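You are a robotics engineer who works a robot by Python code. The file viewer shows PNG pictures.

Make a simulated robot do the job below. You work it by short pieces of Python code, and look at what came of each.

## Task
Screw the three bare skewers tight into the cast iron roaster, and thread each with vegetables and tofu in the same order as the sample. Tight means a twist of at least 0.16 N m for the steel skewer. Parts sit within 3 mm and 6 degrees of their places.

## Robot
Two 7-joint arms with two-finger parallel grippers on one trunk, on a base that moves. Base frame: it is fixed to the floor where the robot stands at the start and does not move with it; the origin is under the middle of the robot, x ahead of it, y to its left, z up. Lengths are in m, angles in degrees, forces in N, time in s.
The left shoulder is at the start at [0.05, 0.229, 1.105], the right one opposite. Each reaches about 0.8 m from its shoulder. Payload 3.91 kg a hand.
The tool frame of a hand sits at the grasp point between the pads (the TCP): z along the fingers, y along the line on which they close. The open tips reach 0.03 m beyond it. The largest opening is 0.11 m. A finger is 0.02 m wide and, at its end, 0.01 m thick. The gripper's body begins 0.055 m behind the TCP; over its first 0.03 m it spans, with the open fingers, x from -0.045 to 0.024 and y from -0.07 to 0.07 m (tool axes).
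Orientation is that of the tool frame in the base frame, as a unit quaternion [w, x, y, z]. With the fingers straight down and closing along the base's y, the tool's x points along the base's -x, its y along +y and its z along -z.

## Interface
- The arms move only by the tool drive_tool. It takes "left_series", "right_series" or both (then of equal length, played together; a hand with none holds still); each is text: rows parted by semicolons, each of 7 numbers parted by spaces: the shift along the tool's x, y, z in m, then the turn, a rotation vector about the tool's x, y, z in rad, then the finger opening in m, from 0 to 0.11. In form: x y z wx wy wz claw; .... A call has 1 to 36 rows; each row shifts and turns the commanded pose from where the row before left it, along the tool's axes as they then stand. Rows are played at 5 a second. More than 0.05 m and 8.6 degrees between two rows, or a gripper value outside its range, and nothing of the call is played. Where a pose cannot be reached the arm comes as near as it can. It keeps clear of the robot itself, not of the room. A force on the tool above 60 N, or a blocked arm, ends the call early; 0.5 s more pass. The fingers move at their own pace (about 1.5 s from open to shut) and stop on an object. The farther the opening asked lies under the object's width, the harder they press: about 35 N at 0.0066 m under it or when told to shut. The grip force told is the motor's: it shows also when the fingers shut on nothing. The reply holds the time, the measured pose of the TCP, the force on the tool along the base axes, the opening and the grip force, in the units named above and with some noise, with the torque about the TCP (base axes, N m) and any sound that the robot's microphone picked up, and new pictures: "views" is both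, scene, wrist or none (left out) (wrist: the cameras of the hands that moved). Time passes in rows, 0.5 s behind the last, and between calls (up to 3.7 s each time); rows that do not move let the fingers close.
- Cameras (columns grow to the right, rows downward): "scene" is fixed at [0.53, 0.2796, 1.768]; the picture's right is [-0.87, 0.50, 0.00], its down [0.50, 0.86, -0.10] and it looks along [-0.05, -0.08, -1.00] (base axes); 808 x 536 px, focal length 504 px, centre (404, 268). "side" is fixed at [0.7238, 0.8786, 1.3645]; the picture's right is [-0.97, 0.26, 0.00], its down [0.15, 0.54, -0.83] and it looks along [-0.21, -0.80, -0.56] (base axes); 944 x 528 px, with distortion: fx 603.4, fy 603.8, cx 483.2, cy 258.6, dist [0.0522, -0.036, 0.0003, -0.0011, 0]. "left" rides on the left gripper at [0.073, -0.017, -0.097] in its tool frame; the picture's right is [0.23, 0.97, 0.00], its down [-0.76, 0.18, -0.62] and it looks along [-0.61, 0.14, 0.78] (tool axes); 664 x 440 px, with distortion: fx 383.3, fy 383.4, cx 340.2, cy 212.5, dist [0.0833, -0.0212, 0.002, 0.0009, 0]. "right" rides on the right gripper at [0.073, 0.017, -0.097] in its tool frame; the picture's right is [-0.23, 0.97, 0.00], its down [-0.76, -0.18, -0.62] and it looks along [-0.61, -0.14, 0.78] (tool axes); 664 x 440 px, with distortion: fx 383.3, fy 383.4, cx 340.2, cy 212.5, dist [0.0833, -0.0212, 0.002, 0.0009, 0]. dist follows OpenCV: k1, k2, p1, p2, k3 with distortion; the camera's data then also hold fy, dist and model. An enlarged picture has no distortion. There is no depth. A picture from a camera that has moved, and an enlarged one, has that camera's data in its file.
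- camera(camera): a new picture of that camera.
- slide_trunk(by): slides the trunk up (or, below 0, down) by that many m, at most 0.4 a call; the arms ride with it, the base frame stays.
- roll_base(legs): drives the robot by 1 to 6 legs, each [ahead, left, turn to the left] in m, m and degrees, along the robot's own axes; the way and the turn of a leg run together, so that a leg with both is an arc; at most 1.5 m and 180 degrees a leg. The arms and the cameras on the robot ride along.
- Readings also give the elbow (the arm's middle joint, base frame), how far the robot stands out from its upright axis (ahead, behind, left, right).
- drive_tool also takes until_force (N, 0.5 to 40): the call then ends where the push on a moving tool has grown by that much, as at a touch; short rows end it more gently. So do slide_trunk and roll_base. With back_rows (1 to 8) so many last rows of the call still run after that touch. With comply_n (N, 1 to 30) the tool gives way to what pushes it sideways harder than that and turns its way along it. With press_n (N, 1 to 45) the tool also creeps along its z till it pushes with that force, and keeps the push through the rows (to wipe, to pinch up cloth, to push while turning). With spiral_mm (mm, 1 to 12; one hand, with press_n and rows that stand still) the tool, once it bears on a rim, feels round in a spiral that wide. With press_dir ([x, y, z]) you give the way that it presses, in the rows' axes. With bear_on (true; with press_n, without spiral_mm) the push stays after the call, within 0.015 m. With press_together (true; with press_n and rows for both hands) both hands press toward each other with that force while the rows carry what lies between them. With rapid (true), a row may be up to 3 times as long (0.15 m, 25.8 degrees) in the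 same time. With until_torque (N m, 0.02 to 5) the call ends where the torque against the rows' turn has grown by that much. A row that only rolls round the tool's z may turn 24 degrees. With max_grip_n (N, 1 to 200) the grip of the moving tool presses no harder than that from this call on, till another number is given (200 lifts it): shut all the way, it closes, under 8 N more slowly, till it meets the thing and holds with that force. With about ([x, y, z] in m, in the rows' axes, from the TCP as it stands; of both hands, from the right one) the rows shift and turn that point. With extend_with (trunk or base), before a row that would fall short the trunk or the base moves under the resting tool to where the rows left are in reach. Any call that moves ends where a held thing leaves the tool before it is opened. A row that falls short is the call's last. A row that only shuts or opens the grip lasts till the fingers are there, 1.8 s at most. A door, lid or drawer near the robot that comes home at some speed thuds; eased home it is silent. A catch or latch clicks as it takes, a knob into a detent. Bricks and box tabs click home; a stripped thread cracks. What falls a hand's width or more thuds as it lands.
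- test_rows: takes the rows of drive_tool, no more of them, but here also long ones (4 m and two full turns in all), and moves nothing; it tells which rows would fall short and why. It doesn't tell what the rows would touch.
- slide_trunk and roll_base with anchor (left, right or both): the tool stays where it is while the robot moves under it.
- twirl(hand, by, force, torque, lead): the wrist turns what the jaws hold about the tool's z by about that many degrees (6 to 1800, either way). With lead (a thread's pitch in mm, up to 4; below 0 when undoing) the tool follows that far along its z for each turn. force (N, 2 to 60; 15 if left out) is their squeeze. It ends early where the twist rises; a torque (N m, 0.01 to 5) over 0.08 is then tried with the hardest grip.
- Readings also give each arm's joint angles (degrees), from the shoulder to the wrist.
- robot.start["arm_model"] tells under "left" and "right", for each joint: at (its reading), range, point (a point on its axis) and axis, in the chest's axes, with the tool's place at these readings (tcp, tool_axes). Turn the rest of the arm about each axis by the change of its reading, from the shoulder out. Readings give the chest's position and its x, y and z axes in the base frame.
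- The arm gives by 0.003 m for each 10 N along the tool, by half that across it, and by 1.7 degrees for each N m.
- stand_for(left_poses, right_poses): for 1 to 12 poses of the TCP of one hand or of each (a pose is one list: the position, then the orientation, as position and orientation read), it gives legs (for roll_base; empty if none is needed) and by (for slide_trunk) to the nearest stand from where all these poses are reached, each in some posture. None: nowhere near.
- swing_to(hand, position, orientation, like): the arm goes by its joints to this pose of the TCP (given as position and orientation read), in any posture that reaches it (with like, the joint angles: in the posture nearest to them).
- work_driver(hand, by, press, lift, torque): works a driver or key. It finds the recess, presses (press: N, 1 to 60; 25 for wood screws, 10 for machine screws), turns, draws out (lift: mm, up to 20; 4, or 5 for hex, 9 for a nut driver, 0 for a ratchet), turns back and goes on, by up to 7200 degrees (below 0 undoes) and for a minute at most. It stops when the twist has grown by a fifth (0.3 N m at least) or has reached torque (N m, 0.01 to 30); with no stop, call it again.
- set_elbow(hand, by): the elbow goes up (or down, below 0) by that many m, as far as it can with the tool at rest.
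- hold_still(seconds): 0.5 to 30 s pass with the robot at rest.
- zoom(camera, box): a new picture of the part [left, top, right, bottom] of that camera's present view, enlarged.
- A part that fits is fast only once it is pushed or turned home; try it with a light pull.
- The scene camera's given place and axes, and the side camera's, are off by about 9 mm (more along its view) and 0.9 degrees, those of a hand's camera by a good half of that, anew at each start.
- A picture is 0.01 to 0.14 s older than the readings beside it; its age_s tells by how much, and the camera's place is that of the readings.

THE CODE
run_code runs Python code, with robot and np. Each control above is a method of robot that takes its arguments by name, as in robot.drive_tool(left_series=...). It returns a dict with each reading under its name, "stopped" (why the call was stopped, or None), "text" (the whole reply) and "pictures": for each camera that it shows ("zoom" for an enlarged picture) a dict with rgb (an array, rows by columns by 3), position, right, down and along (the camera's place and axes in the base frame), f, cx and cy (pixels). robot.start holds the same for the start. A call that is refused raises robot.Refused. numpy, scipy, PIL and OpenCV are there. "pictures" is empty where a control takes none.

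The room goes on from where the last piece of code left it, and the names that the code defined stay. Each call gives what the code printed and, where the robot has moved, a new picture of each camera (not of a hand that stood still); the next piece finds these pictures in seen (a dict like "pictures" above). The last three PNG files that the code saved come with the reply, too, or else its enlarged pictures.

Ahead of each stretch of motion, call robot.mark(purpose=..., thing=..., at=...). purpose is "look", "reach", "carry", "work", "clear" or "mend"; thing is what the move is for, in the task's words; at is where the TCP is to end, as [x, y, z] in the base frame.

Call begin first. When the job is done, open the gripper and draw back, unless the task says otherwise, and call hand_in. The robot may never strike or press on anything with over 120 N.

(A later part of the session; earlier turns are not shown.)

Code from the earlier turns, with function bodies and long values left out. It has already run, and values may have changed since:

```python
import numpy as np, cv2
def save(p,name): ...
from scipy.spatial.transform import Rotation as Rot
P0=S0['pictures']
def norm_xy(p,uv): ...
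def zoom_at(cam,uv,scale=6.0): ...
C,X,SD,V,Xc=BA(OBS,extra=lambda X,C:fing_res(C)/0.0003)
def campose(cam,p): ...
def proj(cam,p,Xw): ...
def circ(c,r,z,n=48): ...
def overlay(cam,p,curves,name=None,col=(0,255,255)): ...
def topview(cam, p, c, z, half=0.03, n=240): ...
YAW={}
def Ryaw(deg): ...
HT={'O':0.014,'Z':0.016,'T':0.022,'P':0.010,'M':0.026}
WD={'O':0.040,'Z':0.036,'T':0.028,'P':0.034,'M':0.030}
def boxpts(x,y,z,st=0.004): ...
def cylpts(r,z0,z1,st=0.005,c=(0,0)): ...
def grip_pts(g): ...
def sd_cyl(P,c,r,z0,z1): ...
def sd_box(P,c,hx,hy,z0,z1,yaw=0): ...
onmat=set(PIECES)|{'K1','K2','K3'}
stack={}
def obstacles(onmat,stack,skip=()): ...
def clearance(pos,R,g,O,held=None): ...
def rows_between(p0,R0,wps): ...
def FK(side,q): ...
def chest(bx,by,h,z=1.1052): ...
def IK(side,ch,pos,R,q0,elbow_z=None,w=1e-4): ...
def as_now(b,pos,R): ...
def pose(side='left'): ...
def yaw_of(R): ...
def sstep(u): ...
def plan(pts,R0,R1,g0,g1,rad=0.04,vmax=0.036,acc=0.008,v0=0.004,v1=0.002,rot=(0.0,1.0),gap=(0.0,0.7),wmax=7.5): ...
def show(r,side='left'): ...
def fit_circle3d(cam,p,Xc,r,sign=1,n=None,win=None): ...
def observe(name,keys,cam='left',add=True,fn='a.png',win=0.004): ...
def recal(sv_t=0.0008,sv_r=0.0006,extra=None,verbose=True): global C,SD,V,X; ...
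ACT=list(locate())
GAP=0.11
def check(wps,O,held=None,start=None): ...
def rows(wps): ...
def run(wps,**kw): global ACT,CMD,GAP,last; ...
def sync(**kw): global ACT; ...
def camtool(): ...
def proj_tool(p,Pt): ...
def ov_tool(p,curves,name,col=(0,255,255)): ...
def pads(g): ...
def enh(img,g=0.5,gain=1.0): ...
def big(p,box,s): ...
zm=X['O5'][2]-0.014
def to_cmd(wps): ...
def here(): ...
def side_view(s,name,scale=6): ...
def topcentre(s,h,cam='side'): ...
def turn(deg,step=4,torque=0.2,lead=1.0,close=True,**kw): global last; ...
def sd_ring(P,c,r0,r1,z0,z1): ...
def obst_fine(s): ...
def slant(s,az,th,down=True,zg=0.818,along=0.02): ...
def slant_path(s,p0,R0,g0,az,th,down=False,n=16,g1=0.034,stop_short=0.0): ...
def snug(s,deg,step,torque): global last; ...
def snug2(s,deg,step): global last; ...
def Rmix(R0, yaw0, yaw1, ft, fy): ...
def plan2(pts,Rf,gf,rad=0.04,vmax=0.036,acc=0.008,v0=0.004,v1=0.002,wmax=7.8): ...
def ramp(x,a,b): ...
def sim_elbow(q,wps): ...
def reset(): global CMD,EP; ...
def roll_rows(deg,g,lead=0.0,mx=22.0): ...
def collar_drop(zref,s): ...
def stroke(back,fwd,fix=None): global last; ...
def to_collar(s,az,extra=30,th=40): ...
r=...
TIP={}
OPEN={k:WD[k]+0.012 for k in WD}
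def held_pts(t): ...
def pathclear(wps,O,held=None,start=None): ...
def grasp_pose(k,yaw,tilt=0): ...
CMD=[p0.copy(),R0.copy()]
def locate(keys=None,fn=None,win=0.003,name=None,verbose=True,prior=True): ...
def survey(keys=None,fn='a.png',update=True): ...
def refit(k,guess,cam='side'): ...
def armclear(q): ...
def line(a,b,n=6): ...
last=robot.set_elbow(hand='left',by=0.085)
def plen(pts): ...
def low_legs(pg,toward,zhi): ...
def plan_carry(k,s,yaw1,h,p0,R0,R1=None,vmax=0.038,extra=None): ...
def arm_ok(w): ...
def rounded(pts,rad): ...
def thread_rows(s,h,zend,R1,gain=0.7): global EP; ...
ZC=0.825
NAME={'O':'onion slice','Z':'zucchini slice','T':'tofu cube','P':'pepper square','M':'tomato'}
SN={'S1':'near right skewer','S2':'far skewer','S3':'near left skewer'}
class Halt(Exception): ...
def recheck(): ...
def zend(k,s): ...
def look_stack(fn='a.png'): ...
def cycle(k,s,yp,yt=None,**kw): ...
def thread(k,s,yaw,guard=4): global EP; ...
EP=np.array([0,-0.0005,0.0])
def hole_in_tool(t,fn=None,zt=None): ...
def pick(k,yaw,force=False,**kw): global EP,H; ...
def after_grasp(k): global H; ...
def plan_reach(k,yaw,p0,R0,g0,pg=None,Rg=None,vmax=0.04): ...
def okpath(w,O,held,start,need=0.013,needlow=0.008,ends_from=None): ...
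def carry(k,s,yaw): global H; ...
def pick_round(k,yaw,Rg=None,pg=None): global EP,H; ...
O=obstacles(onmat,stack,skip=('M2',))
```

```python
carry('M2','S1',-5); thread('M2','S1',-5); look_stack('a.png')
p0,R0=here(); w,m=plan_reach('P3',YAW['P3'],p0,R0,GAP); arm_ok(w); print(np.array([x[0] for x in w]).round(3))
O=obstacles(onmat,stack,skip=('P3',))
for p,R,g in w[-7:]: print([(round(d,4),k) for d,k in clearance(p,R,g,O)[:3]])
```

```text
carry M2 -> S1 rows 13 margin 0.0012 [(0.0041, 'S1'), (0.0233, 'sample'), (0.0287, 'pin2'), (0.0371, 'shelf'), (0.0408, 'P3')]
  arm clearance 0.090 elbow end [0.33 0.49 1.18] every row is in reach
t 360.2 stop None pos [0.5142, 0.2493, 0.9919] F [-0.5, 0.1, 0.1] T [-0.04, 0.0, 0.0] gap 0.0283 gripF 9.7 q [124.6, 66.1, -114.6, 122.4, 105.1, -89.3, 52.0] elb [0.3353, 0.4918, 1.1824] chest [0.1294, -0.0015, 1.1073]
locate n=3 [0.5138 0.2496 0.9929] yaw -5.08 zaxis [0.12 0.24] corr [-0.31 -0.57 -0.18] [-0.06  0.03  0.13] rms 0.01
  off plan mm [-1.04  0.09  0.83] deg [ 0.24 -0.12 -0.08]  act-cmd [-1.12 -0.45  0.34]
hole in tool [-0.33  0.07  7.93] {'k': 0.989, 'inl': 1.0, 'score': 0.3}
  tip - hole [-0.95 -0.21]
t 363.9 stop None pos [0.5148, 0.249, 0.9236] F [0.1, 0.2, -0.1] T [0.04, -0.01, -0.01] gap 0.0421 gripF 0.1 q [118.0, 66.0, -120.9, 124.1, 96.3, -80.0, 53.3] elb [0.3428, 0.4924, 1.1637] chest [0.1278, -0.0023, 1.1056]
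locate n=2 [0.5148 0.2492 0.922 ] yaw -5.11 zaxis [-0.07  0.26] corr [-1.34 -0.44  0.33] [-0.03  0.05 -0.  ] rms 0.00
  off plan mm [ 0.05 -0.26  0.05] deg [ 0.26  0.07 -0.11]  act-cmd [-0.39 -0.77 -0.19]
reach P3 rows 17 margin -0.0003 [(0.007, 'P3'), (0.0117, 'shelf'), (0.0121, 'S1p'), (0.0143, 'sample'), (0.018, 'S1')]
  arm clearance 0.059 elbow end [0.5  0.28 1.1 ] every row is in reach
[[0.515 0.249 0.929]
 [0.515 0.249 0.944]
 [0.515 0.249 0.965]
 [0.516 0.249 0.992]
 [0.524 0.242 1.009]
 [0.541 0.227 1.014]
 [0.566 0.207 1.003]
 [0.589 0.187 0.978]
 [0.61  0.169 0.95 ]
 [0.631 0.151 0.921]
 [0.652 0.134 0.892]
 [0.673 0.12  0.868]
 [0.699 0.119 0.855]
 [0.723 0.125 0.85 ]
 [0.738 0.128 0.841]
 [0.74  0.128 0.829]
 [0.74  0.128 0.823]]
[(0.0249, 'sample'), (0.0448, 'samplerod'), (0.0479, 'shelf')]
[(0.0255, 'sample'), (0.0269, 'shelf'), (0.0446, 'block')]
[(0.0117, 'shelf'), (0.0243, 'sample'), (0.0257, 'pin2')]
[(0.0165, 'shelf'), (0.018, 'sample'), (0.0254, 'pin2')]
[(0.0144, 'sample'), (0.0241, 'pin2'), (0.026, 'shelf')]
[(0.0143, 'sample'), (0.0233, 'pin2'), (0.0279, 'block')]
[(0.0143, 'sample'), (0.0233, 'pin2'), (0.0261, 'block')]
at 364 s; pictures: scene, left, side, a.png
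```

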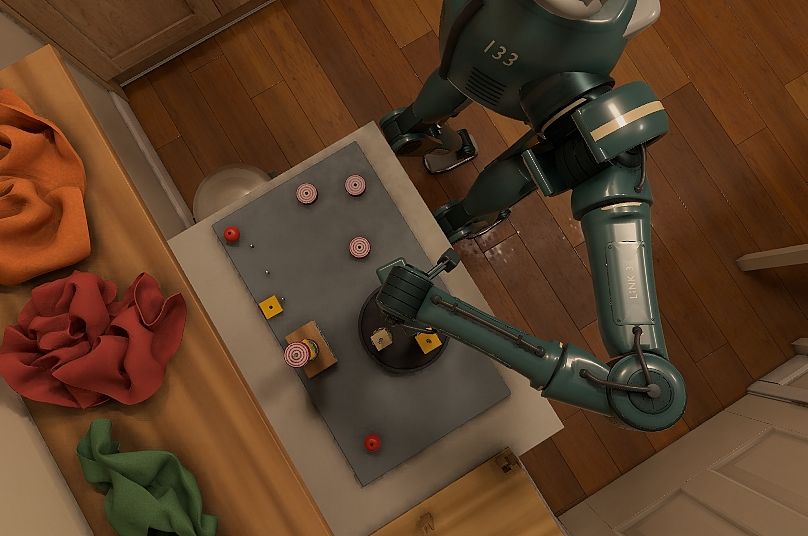

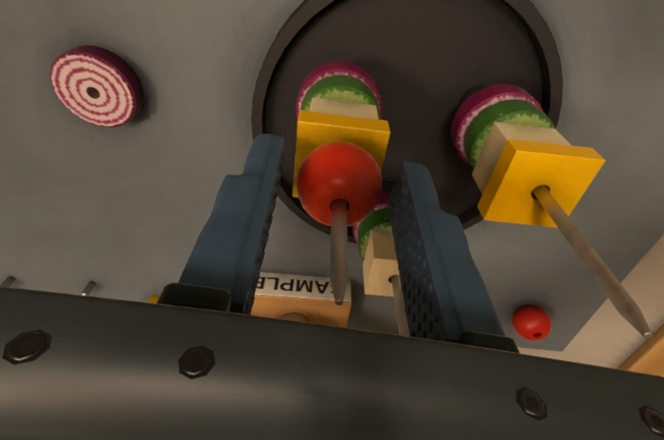

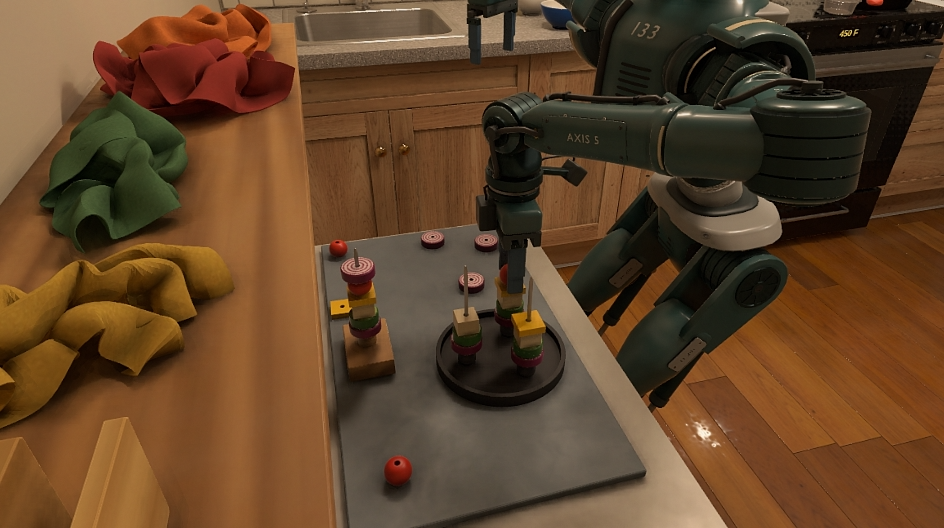

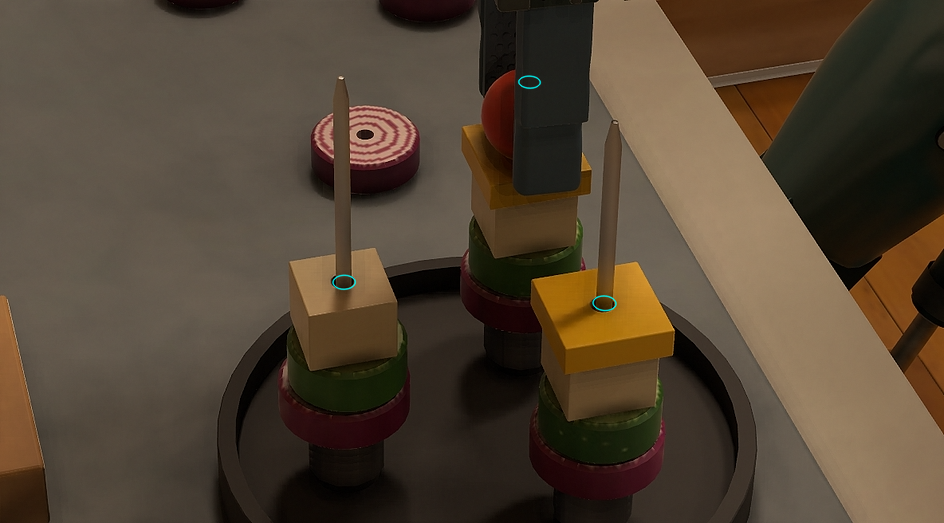

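```python
def low_legs(pg,toward,zhi):
    out=[]; shelf=pg[0]>0.678
    offs=[np.zeros(2)] if not shelf else [np.array([0.672-pg[0],dy]) for dy in (0,0.015,-0.015,0.03,-0.03)]
    for off in offs:
        for lift in ((0.021,0.023) if shelf else (0.04,0.07,0.11)):
            a=[pg,pg+[0,0,lift]]; rad=[0.010 if shelf else (0.022 if lift<0.05 else 0.045)]
            b=pg[:2]+off
            if shelf: a=a+[np.r_[b,pg[2]+lift+0.005]]; rad=rad+[0.03]
            d=toward-b; L=np.linalg.norm(d)
            for f in (0.7,0.55,0.4,0.25,0.1,0.0):
                if f*L>L-0.05: continue
                for dy in ((0,) if not shelf else (0,0.03,-0.03)):
                    out.append((a+[np.r_[b+d*f+[0,dy],zhi]],rad+[0.06]))
    return out
cycle('P3','S2',YAW['P3'],0); look_stack('a.png')
```

```text
survey {}
  hidden [] moved []
reach P3 rows 17 margin 0.0002 [(0.007, 'P3'), (0.0122, 'S1p'), (0.0143, 'sample'), (0.0181, 'S1'), (0.0196, 'shelf')]
  arm clearance 0.059 elbow end [0.5  0.28 1.1 ] every row is in reach
t 369.0 stop None pos [0.7389, 0.129, 0.8227] F [-0.4, 0.2, 0.3] T [-0.01, 0.02, -0.02] gap 0.0335 gripF 7.5 q [91.0, 18.4, -114.7, 53.8, 106.0, -71.3, 34.9] elb [0.4975, 0.2839, 1.1067] chest [0.13, -0.0023, 1.1071]
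locate n=0 [0.7389 0.1292 0.823 ] yaw -1.41 zaxis [-0.29 -0.04] corr [-0.02 -0.18 -0.26] [-0.  0. -0.] rms 0.00
  off plan mm [-0.65  0.71 -0.47] deg [-0.04  0.29  0.04]  act-cmd [-0.89  0.05 -0.81]
hole in tool [ 0.09 -0.14 22.16] {'k': 1.045, 'inl': 0.819, 'score': 0.223}
carry P3 -> S2 rows 15 margin 0.0004 [(0.0042, 'S2'), (0.006, 'pin2'), (0.0143, 'sample'), (0.0177, 'shelf'), (0.029, 'pin1')]
  arm clearance 0.064 elbow end [0.35 0.48 1.18] every row is in reach
t 372.4 stop None pos [0.587, 0.2904, 0.9918] F [0.2, 0.6, 0.1] T [-0.01, -0.02, -0.03] gap 0.0335 gripF 7.6 q [122.0, 62.2, -117.0, 104.7, 104.4, -88.4, 42.8] elb [0.3525, 0.478, 1.1878] chest [0.13, -0.0022, 1.1075]
locate n=1 [0.5866 0.2902 0.9916] yaw 0.15 zaxis [-0.05 -0.04] corr [-0.33 -0.88 -1.22] [-0.08  0.07 -0.01] rms 0.01
  off plan mm [0.31 1.03 0.96] deg [-0.04  0.05  0.15]  act-cmd [0.07 0.37 0.62]
hole in tool [ 0.14 -0.11 22.16] {'k': 1.032, 'inl': 0.847, 'score': 0.3}
  tip - hole [ 0.23 -1.03]
t 376.5 stop None pos [0.5862, 0.2886, 0.9105] F [0.5, -0.3, -0.8] T [-0.01, 0.02, 0.01] gap 0.0466 gripF 0.1 q [114.8, 62.2, -122.2, 106.4, 98.3, -77.5, 44.1] elb [0.3604, 0.4772, 1.1612] chest [0.1285, -0.0023, 1.1052]
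locate n=1 [0.586  0.2885 0.9101] yaw 0.14 zaxis [-0.11  0.09] corr [-0.25 -0.33 -0.43] [-0.03  0.03  0.  ] rms 0.01
  off plan mm [-0.36 -0.58 -0.11] deg [0.09 0.11 0.14]  act-cmd [-0.49 -0.88 -0.16]
at 377 s; pictures: scene, left, side, a.png
```

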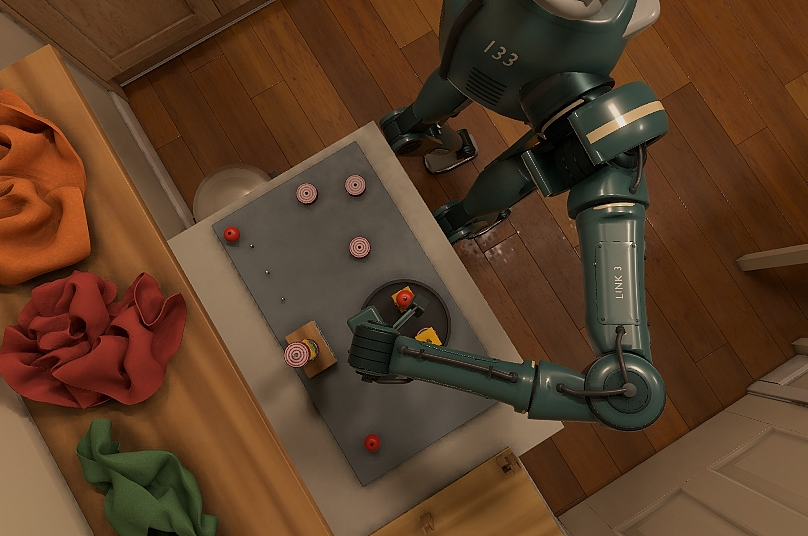

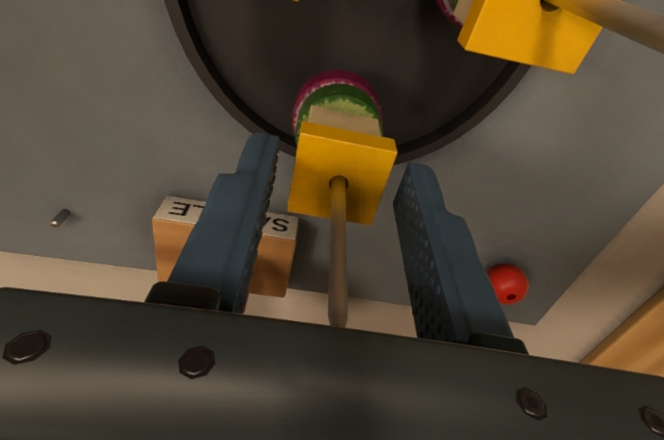

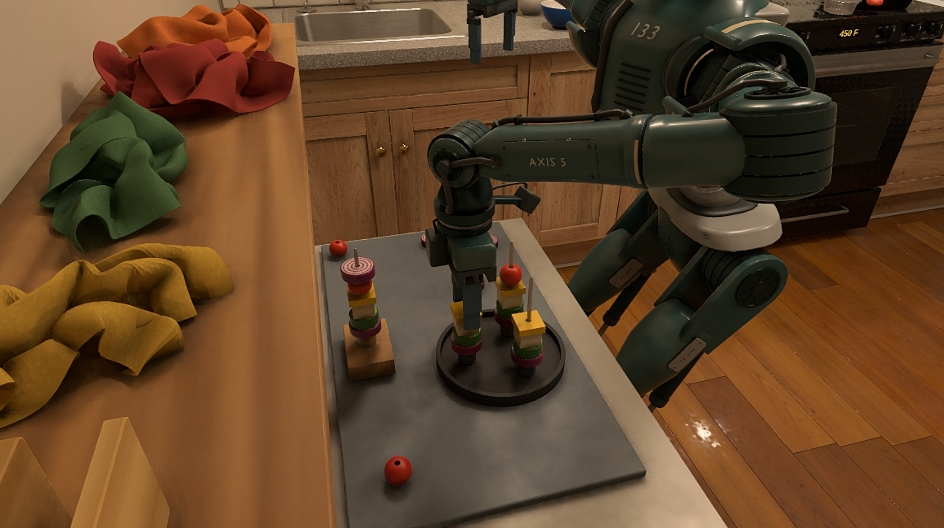

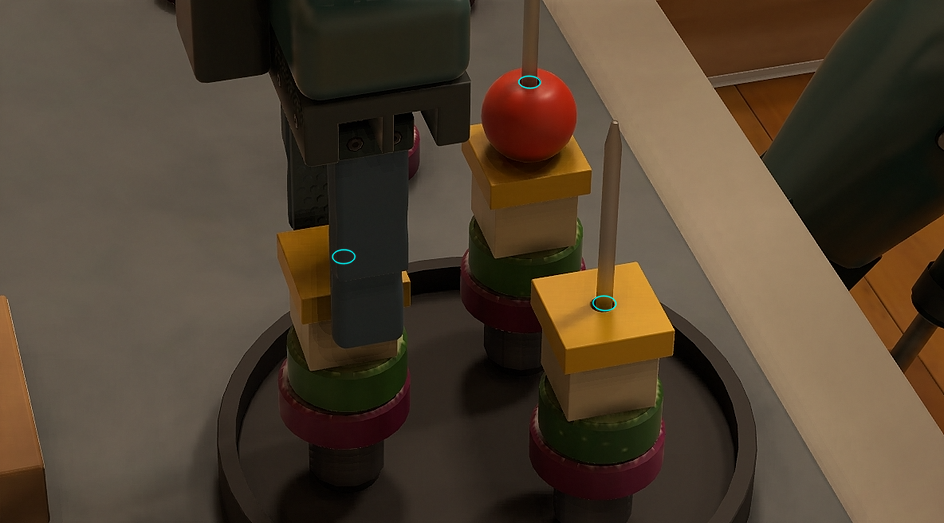

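```python
low_legs_std=low_legs
def low_legs_lean(pg,toward,zhi):
    out=[]
    for back in (0.03,0.045):
        for lift in (0.03,0.035):
            b=pg[:2]+back*np.array([-0.906,0.42]); a=[pg,pg+[0,0,lift],np.r_[b,pg[2]+lift+0.03]]; d=toward-b
            for f in (0.6,0.45,0.3,0.15): out.append((a+[np.r_[b+d*f,zhi]],[0.015,0.03,0.06]))
    return out
low_legs=low_legs_lean
k='M1'; pg,Rg=slant(k,155,12,True,zg=zm+0.013,along=0.0225); print(pg,yaw_of(Rg))
p0,R0=here(); w,m=plan_reach(k,0,p0,R0,GAP,pg=pg,Rg=Rg); arm_ok(w); O=obstacles(onmat,stack,skip=(k,))
for (q,e),(p,R,g) in list(zip(sim_elbow(last['left_joint angles'],w),w))[-9:]: print(p.round(3),q.round(0),[(round(d,4),k_) for d,k_ in clearance(p,R,g,O)[:3]],(grip_pts(g)@R.T+p)[:,2].min().round(4)-zm)
```

```text
[ 0.72995303 -0.02929281  0.82594329] -25.000000000000004
reach M1 rows 19 margin 0.0012 [(0.007, 'M1'), (0.0167, 'S2'), (0.019, 'shelf'), (0.0215, 'pin0'), (0.0247, 'S2p')]
  arm clearance 0.094 elbow end [0.5 0.2 1.1] every row is in reach
[0.661 0.092 0.956] [ 111.   30. -112.   90.  103.  -72.   43.] [(0.0592, 'shelf'), (0.0917, 'samplerod'), (0.0925, 'sample')] 0.1340650296199959
[0.673 0.061 0.936] [ 107.   25. -112.   86.  101.  -69.   42.] [(0.0505, 'shelf'), (0.0967, 'sample'), (0.107, 'pin1')] 0.11406502961999587
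[0.685 0.03  0.916] [ 104.   19. -112.   80.  100.  -67.   41.] [(0.0445, 'shelf'), (0.0842, 'pin1'), (0.088, 'pin0')] 0.09406502961999585
[0.696 0.001 0.897] [ 101.   13. -112.   74.   99.  -65.   39.] [(0.0385, 'shelf'), (0.0647, 'pin0'), (0.0711, 'pin1')] 0.07466502961999588
[ 0.71  -0.019  0.878] [  98.    9. -112.   66.   99.  -64.   35.] [(0.0301, 'shelf'), (0.0435, 'pin0'), (0.0688, 'pin1')] 0.055565029619995876
[ 0.725 -0.027  0.86 ] [  95.    5. -112.   59.   99.  -64.   32.] [(0.019, 'shelf'), (0.0315, 'pin0'), (0.0693, 'pin1')] 0.03756502961999586
[ 0.73  -0.029  0.843] [  92.    4. -113.   56.   99.  -62.   30.] [(0.0243, 'shelf'), (0.0251, 'pin0'), (0.0686, 'pin1')] 0.020465029619995856
[ 0.73  -0.029  0.831] [  91.    4. -113.   55.   98.  -61.   30.] [(0.0225, 'pin0'), (0.0342, 'shelf'), (0.0656, 'pin1')] 0.008765029619995812
[ 0.73  -0.029  0.826] [  91.    3. -113.   54.   98.  -61.   30.] [(0.0215, 'pin0'), (0.0389, 'shelf'), (0.0638, 'pin1')] 0.00356502961999583
at 377 s; pictures: scene, side
```

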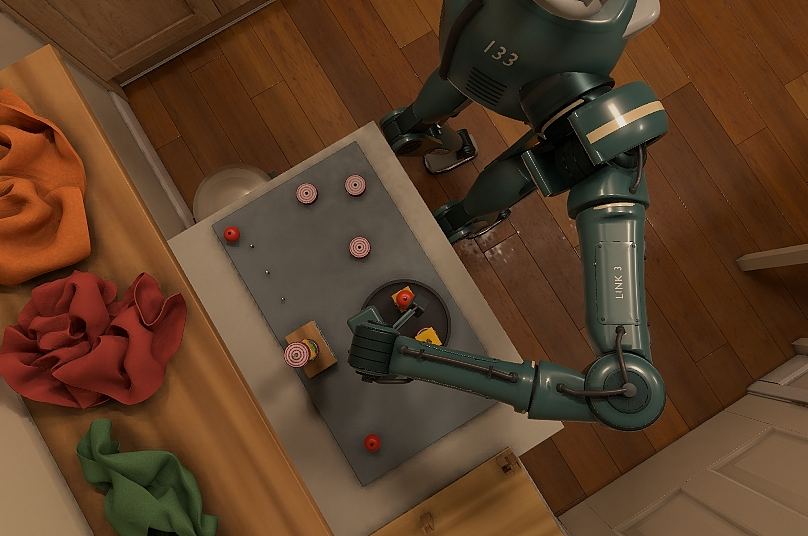

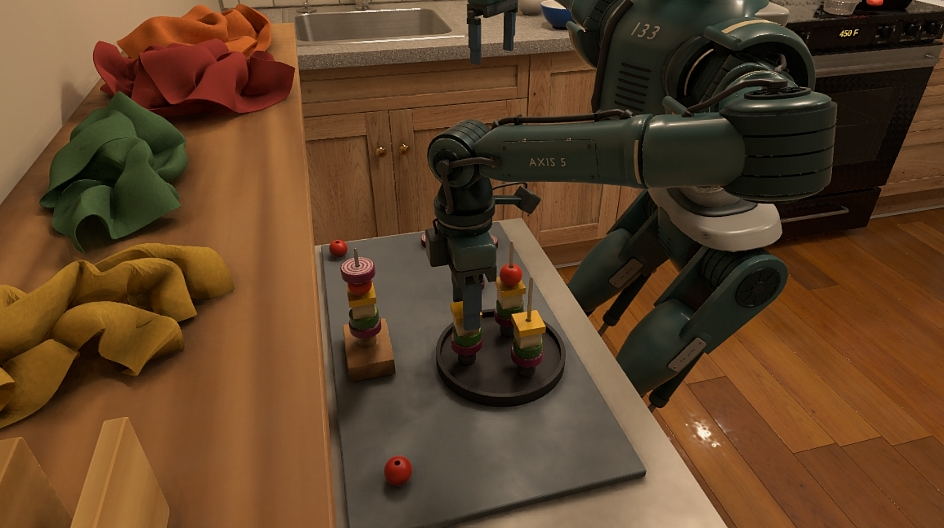

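```python
pick_round(k,0,Rg=Rg,pg=pg)
nT=Rg.T@np.array([0,0,1.]); Pt=(X[k]-ACT[0])@ACT[1]; print('map top hole in tool',(Pt*1000).round(2))
def hole_lean(Pt,nT,fn=None):
    p=robot.camera(camera='left')['pictures']['left']; z=zoom_at('left',proj_tool(p,Pt)[0],4.0)
    c,Rc=campose('left',z); tc,Rmc=camtool(); Rt=Rc@Rmc.T; pt=c-Rt@tc
    fits=[fit_circle3d('left',z,pt+Rt@Pt,0.0034,sg,n=Rt@nT,win=0.003) for sg in (1,-1)]
    q,i=max(fits,key=lambda f:f[1]['inl']*min(f[1]['score'],0.15)*(0.9<f[1]['k']<1.12))
    d=Rmc@np.r_[norm_xy(z,q)[0],1]; h=tc+d*((Pt-tc)@nT)/(d@nT)
    if fn: ov_tool(z,[circ([0,0],0.0034,0)@Rg+h],fn)
    print('hole in tool',(h*1000).round(2),{a:round(float(b),3) for a,b in i.items()}); return h,i
h,i=hole_lean(Pt,nT,'a.png')
```

```text
survey {}
  hidden [] moved []
reach M1 rows 19 margin 0.0012 [(0.007, 'M1'), (0.0167, 'S2'), (0.019, 'shelf'), (0.0215, 'pin0'), (0.0247, 'S2p')]
  arm clearance 0.094 elbow end [0.5 0.2 1.1] every row is in reach
t 380.7 stop None pos [0.7312, -0.029, 0.8306] F [-0.3, 0.0, 0.3] T [-0.04, 0.01, -0.02] gap 0.0443 gripF 0.0 q [90.0, 3.8, -111.4, 54.4, 96.8, -62.4, 29.8] elb [0.5052, 0.2055, 1.1007] chest [0.1294, -0.002, 1.1098]
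locate n=1 [ 0.73   -0.0288  0.83  ] yaw -25.02 zaxis [10.6  -4.88] corr [-0.25 -0.69 -0.69] [-0.01  0.02 -0.01] rms 0.01
  off plan mm [ 0.04  0.52 -0.9 ] deg [ 0.16  0.2  -0.02]  act-cmd [-0.33 -0.25 -1.15]
t 382.2 stop None pos [0.73, -0.0293, 0.8247] F [0.9, 0.9, 0.9] T [-0.01, 0.02, -0.01] gap 0.0306 gripF 5.5 q [89.4, 3.6, -111.4, 54.1, 96.4, -62.1, 29.9] elb [0.5041, 0.2013, 1.0974] chest [0.1293, -0.0019, 1.1098]
locate n=0 [ 0.7297 -0.029   0.8253] yaw -24.96 zaxis [10.6  -4.91] corr [ 0.32 -0.27 -0.57] [-0.  0. -0.] rms 0.00
  off plan mm [-0.28  0.27 -0.68] deg [0.12 0.21 0.04]  act-cmd [-0.61 -0.11 -0.93]
map top hole in tool [-3.24 -0.13  9.16]
hole in tool [-2.83 -0.15  9.08] {'k': 0.989, 'inl': 1.0, 'score': 0.211}
at 382 s; pictures: scene, left, side, a.png
```

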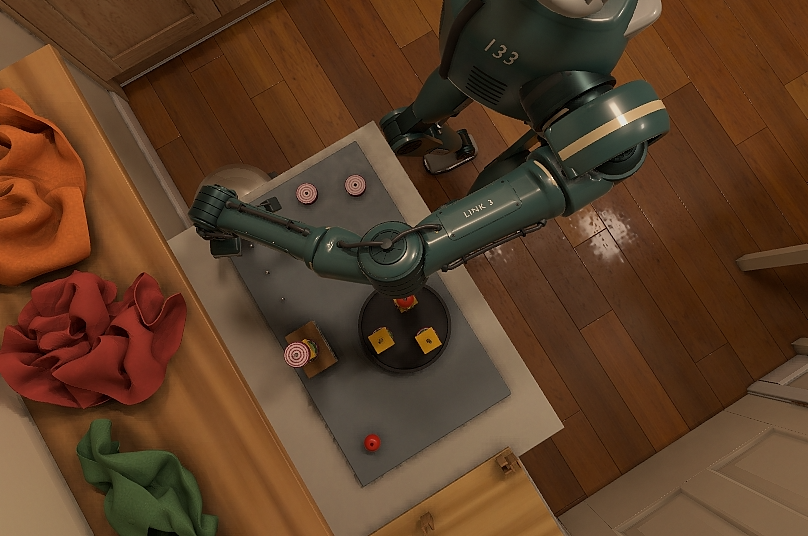

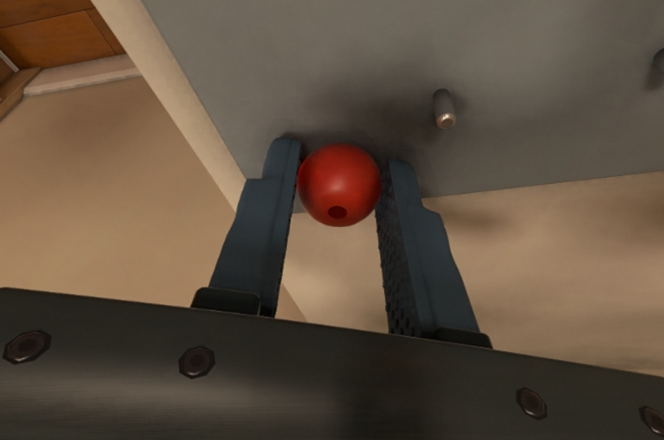

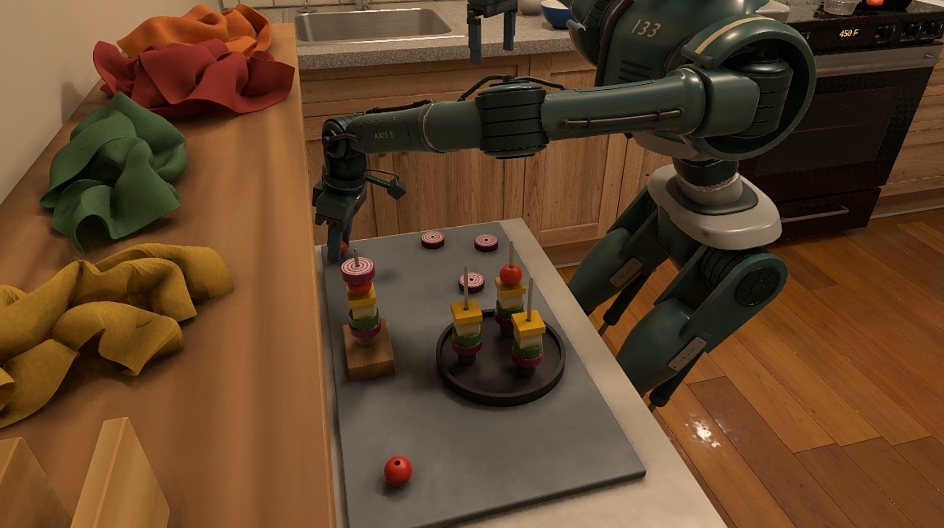

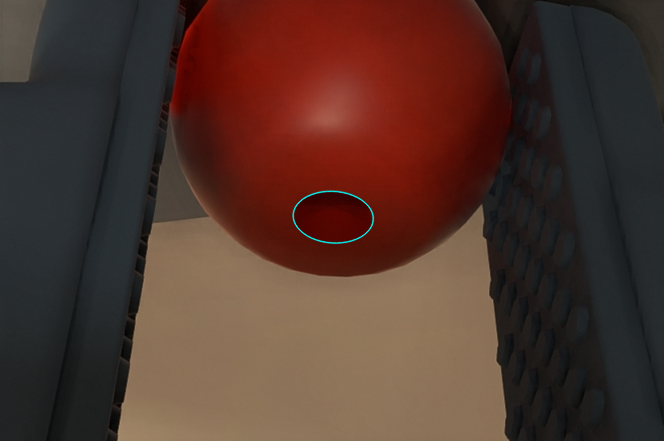

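```python
h=0.7*h+0.3*Pt; s='S2'; bottom=h-0.026*nT; cen=h-0.013*nT
a=np.random.RandomState(0).randn(400,3); sph=cen+a/np.linalg.norm(a,axis=1)[:,None]*0.0152; sph=sph[np.abs((sph-cen)@nT)<0.0132]
p0,R0=here(); w,m=plan_carry(k,s,0,h,p0,R0,R1=Rg,extra=(sph,bottom))
if m>=-0.0005 and arm_ok(w):
    zt_end=ZC+sum(HT[q[0]] for q in stack[s])+0.001
    pend=np.r_[TIP[s][:2],zt_end]-Rg@bottom
    robot.mark(purpose='carry',thing='tomato onto the far skewer',at=[float(v) for v in pend])
    run(w); sync(); h2,i=hole_lean(Pt,nT,'a.png'); print('bottom hole - tip (world mm)',((ACT[0]+ACT[1]@bottom-TIP[s])*1000).round(2))
    z=zoom_at('side',proj('side',P0['side'],TIP[s])[0],6); overlay('side',z,[circ(ACT[0]+ACT[1]@cen,0.0152,(ACT[0]+ACT[1]@cen)[2])],'b.png')
```

```text
carry M1 -> S2 rows 17 margin 0.0012 [(0.007, 'S2'), (0.0195, 'shelf'), (0.0231, 'pin0'), (0.0548, 'S1'), (0.0636, 'sample')]
  arm clearance 0.093 elbow end [0.32 0.5  1.16] every row is in reach
t 386.0 stop None pos [0.582, 0.2914, 0.9929] F [0.4, 0.4, -1.0] T [0.01, -0.02, -0.03] gap 0.0306 gripF 5.7 q [121.0, 71.1, -113.1, 113.1, 97.6, -81.1, 19.3] elb [0.3189, 0.5013, 1.164] chest [0.1287, -0.0022, 1.1091]
locate n=1 [0.5828 0.2923 0.9929] yaw -24.96 zaxis [10.62 -4.89] corr [-0.7   0.11  0.53] [ 0.04 -0.01  0.01] rms 0.01
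  off plan mm [0.87 1.12 0.46] deg [0.14 0.18 0.04]  act-cmd [0.5  0.35 0.21]
hole in tool [-2.83 -0.16  9.08] {'k': 0.988, 'inl': 1.0, 'score': 0.3}
bottom hole - tip (world mm) [0.76 1.2  5.44]
at 386 s; pictures: scene, left, side, a.png, b.png
```

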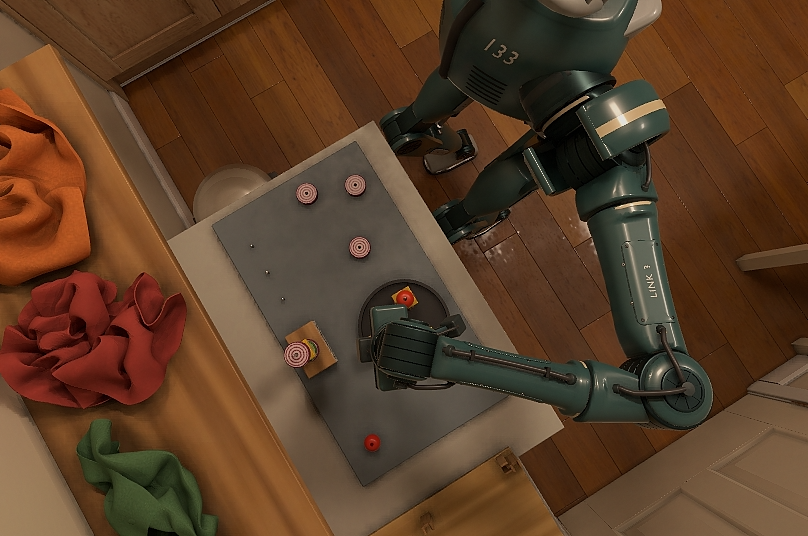

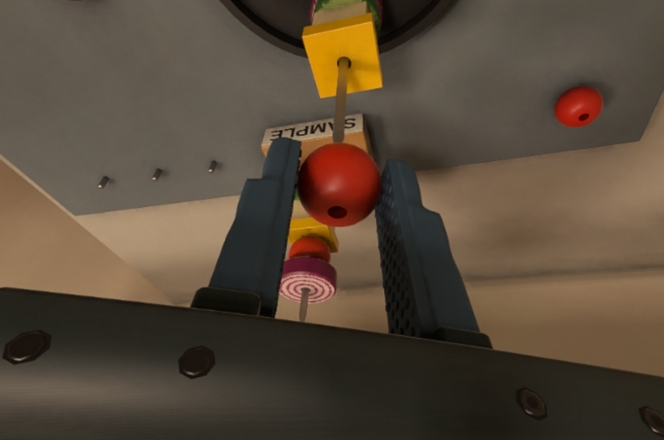

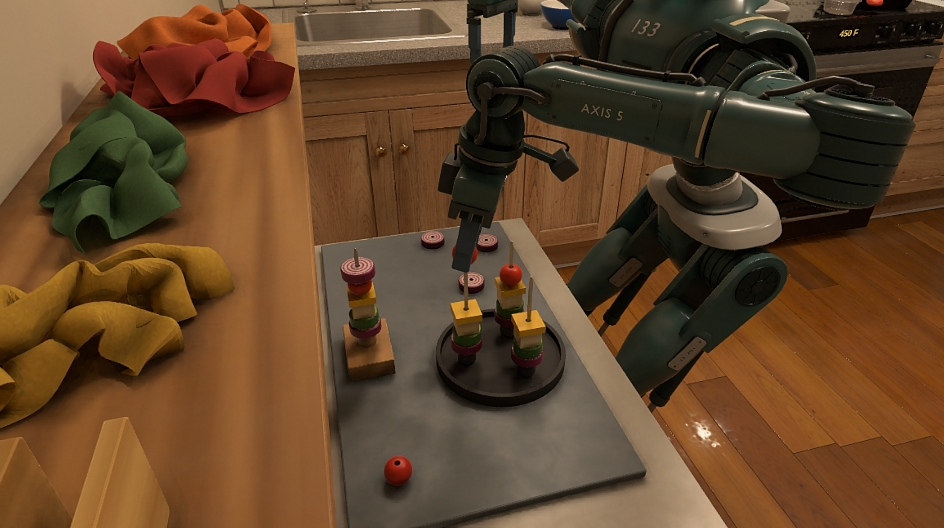

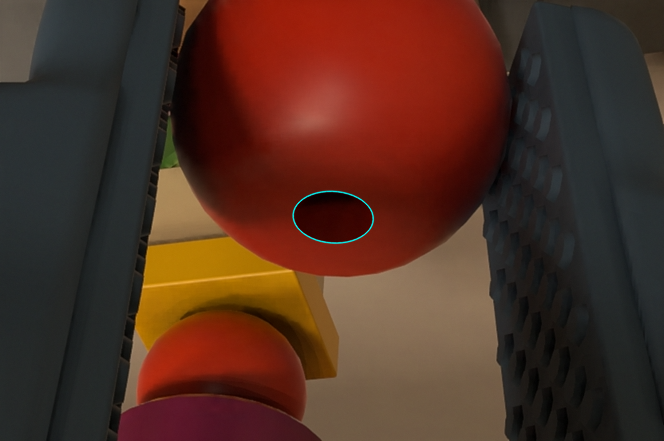

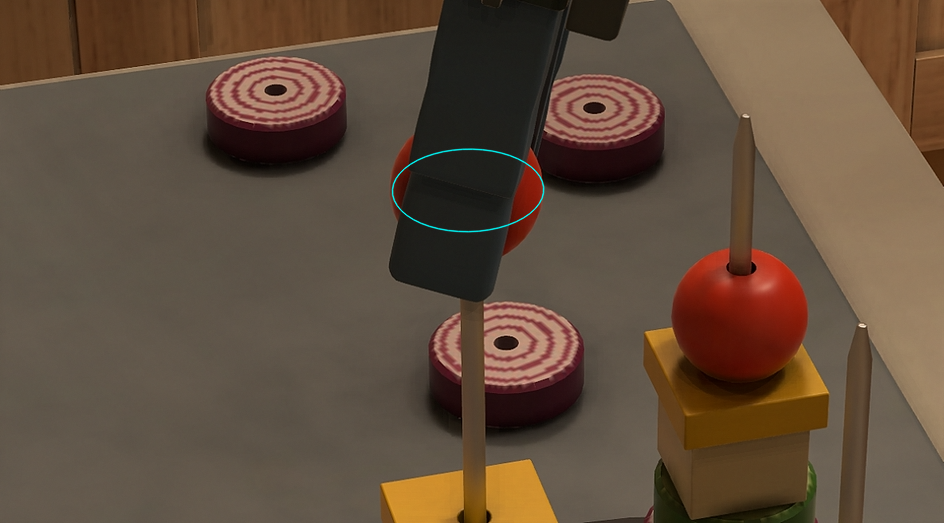

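```python
e0=EP.copy(); EP=EP+np.array([0.0006,0.0004,0]); p0,R0=here()
dz=[0.002,0.005,0.009,0.014,0.021]; L=p0[2]-pend[2]; rest=L-dz[-1]; n=max(2,int(np.ceil(rest/0.013))); dz+=list(dz[-1]+rest*np.sin(np.linspace(0,1,n+2)[1:]*np.pi/2)**1.15)
w=[(np.r_[pend[:2],p0[2]-d],Rg,0.0) for d in dz]; w.append((w[-1][0],Rg,OPEN['M']))
print(clearance(w[-1][0],Rg,OPEN['M'],obstacles(onmat,stack))[:4])
run(w,until_force=4); EP=e0
if not last['stopped']: stack[s].append(k)
sync(); look_stack('a.png')
```

```text
[(0.004913052829496611, 'S2p'), (0.01809005469515478, 'S1'), (0.018354536160629868, 'S2'), (0.02230976847505968, 'S1p')]
t 389.6 stop None pos [0.5818, 0.2907, 0.922] F [-0.4, 0.2, 0.6] T [-0.02, 0.0, 0.01] gap 0.0414 gripF 0.1 q [116.8, 71.2, -120.5, 114.9, 91.4, -71.1, 20.8] elb [0.3213, 0.5033, 1.1475] chest [0.1293, -0.003, 1.1054]
locate n=1 [0.5816 0.2913 0.922 ] yaw -25.11 zaxis [10.61 -4.91] corr [-0.03 -0.24 -0.05] [0.   0.01 0.01] rms 0.00
  off plan mm [-0.31  0.15 -0.27] deg [ 0.15  0.18 -0.11]  act-cmd [-0.08 -0.22 -0.52]
at 390 s; pictures: scene, left, side, a.png
```

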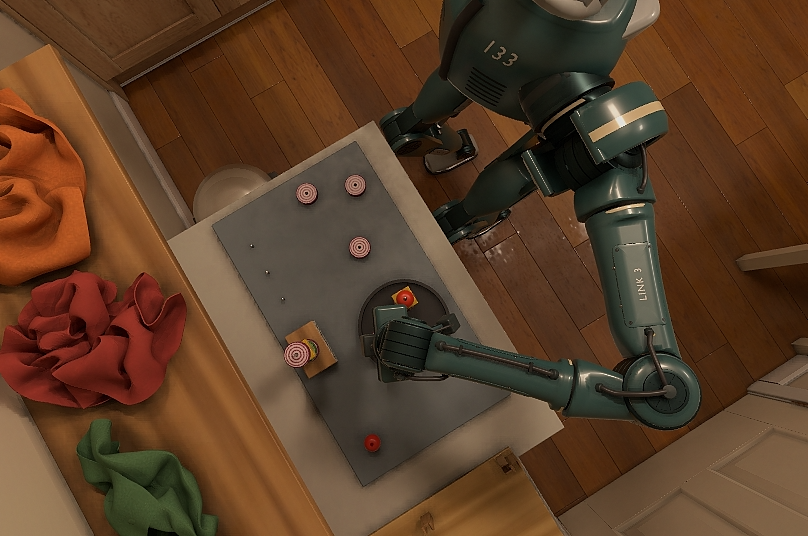

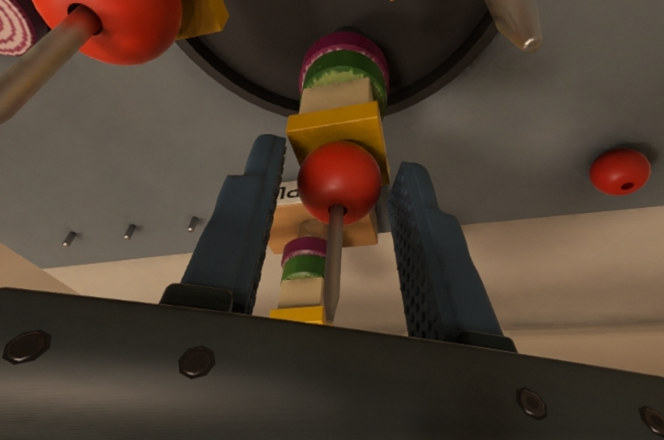

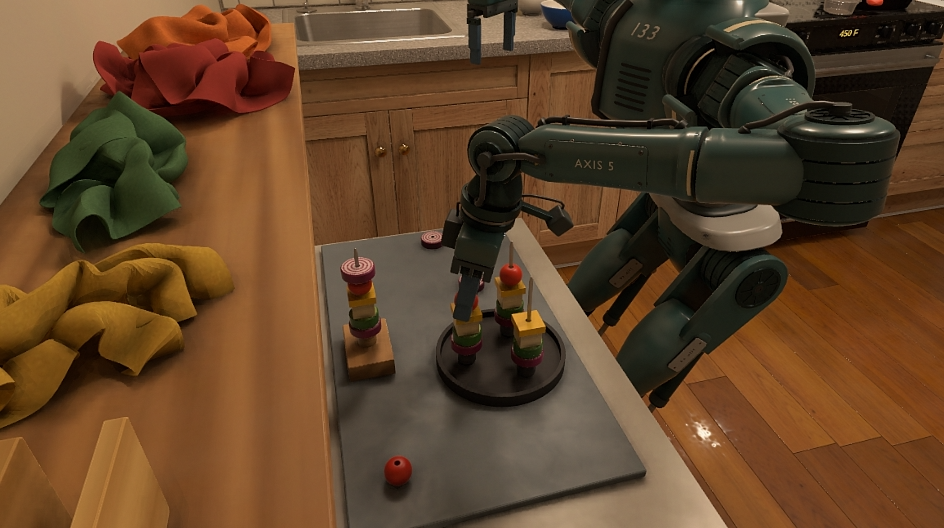

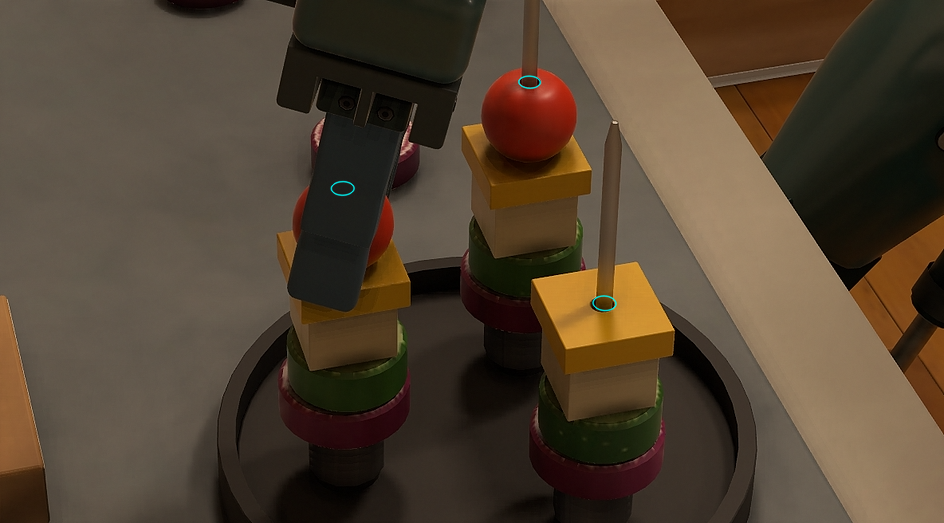

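```python
import inspect
low_legs=low_legs_std
print(onmat, stack)
print({k:X[k] for k in onmat})
print(here())
```

```text
{'O3', 'O2', 'O5', 'M3'} {'S2': ['O4', 'Z3', 'T2', 'P3', 'M1'], 'S1': ['O1', 'Z1', 'T1', 'P1', 'M2'], 'S3': ['O6', 'Z2', 'T3', 'P2']}
{'O3': array([0.48134498, 0.00756517, 0.80489923]), 'O2': array([ 0.57067446, -0.02675444,  0.80487705]), 'O5': array([0.53615693, 0.11697763, 0.80493497]), 'M3': array([0.7019293 , 0.44327113, 0.81690409])}
(array([0.58131493, 0.29076412, 0.92228908]), array([[-0.88650279,  0.42261826,  0.18843198],
       [ 0.41338304,  0.90630779, -0.08786728],
       [-0.20791169,  0.        , -0.9781476 ]]))
at 390 s; pictures: none, as the robot has not moved
```

```python
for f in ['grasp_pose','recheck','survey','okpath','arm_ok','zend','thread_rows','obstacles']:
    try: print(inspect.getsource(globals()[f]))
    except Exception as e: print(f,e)
print(recheck())
p0,R0=here()
for yaw in (0,10,-10,20):
    w,m=plan_reach('M3',yaw,p0,R0,GAP)
    print(yaw,m,arm_ok(w))
r=robot.camera(camera='side'); save(r['pictures']['side']['rgb'],'a.png')
r=robot.camera(camera='scene'); save(r['pictures']['scene']['rgb'],'b.png')
```

```text
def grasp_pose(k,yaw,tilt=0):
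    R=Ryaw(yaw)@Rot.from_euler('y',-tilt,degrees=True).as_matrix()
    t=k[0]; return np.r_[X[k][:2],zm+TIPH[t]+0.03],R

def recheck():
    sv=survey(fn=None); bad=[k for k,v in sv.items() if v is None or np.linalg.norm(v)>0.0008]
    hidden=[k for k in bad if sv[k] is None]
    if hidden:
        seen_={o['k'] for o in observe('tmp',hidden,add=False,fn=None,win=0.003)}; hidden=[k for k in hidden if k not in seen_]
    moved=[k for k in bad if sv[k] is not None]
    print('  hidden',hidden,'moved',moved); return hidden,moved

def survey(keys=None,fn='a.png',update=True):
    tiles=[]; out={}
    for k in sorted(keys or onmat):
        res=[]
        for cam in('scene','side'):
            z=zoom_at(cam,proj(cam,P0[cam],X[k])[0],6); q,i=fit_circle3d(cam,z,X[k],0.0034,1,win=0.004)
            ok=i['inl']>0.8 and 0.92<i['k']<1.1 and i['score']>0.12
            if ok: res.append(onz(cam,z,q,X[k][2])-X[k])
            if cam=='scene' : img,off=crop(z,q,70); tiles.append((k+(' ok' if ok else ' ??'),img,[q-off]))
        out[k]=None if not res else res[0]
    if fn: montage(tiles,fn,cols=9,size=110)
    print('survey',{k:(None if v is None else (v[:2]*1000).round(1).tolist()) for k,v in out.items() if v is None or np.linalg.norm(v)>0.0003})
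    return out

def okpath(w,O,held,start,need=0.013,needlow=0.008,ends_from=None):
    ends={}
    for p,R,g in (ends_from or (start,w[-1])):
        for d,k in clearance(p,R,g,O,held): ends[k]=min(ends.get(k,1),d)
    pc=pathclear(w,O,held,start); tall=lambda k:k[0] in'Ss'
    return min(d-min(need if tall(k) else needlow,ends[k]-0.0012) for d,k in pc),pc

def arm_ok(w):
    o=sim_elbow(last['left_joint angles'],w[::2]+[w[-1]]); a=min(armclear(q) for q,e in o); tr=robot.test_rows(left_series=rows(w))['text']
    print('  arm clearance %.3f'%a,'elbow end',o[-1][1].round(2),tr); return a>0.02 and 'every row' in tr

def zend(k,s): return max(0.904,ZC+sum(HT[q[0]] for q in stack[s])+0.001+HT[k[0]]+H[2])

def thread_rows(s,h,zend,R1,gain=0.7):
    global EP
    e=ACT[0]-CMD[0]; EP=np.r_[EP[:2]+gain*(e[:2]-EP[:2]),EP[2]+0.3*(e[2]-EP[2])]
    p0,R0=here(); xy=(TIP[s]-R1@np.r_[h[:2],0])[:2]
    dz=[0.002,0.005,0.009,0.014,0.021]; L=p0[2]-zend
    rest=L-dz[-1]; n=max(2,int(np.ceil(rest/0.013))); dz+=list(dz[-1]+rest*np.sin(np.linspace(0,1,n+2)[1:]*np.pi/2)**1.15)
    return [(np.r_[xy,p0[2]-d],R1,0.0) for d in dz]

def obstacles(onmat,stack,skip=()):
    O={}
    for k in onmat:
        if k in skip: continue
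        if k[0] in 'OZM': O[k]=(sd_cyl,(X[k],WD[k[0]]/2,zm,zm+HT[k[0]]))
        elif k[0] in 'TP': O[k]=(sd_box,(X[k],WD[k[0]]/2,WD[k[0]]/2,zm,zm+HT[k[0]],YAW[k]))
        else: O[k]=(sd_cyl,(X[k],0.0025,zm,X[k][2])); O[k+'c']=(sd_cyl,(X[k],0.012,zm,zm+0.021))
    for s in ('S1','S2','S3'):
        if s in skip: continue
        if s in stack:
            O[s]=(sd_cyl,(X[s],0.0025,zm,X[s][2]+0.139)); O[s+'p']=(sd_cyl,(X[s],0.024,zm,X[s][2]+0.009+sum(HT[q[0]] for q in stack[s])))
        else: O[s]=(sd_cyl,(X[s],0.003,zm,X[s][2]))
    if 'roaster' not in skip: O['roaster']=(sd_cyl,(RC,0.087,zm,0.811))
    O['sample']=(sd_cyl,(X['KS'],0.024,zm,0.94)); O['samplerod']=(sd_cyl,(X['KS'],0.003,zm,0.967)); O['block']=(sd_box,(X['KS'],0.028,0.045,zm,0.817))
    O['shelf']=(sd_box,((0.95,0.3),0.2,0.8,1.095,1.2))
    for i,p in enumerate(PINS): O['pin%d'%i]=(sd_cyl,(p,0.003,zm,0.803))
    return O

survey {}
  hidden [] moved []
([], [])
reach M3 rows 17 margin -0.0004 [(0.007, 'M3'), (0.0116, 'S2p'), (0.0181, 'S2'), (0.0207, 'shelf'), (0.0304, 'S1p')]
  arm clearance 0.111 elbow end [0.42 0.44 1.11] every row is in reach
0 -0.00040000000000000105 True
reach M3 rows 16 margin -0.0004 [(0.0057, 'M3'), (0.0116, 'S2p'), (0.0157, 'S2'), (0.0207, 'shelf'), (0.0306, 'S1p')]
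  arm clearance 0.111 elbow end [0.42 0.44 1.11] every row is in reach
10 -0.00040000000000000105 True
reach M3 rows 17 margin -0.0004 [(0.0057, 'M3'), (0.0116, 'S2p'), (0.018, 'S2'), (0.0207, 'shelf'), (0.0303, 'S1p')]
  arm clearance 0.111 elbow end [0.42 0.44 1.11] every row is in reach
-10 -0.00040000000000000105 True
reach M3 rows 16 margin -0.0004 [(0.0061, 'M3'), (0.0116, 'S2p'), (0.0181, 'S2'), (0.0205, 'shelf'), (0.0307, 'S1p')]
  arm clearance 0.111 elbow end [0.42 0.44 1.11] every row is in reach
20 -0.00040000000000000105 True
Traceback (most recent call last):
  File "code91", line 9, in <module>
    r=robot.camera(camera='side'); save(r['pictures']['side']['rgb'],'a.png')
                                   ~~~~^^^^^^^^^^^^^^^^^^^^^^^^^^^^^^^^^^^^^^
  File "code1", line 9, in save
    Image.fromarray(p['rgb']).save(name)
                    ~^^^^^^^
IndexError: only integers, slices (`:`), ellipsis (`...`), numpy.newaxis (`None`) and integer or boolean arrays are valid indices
at 390 s; pictures: scene, side, 1450_zoom.png, 1451_zoom.png, 1452_zoom.png
```

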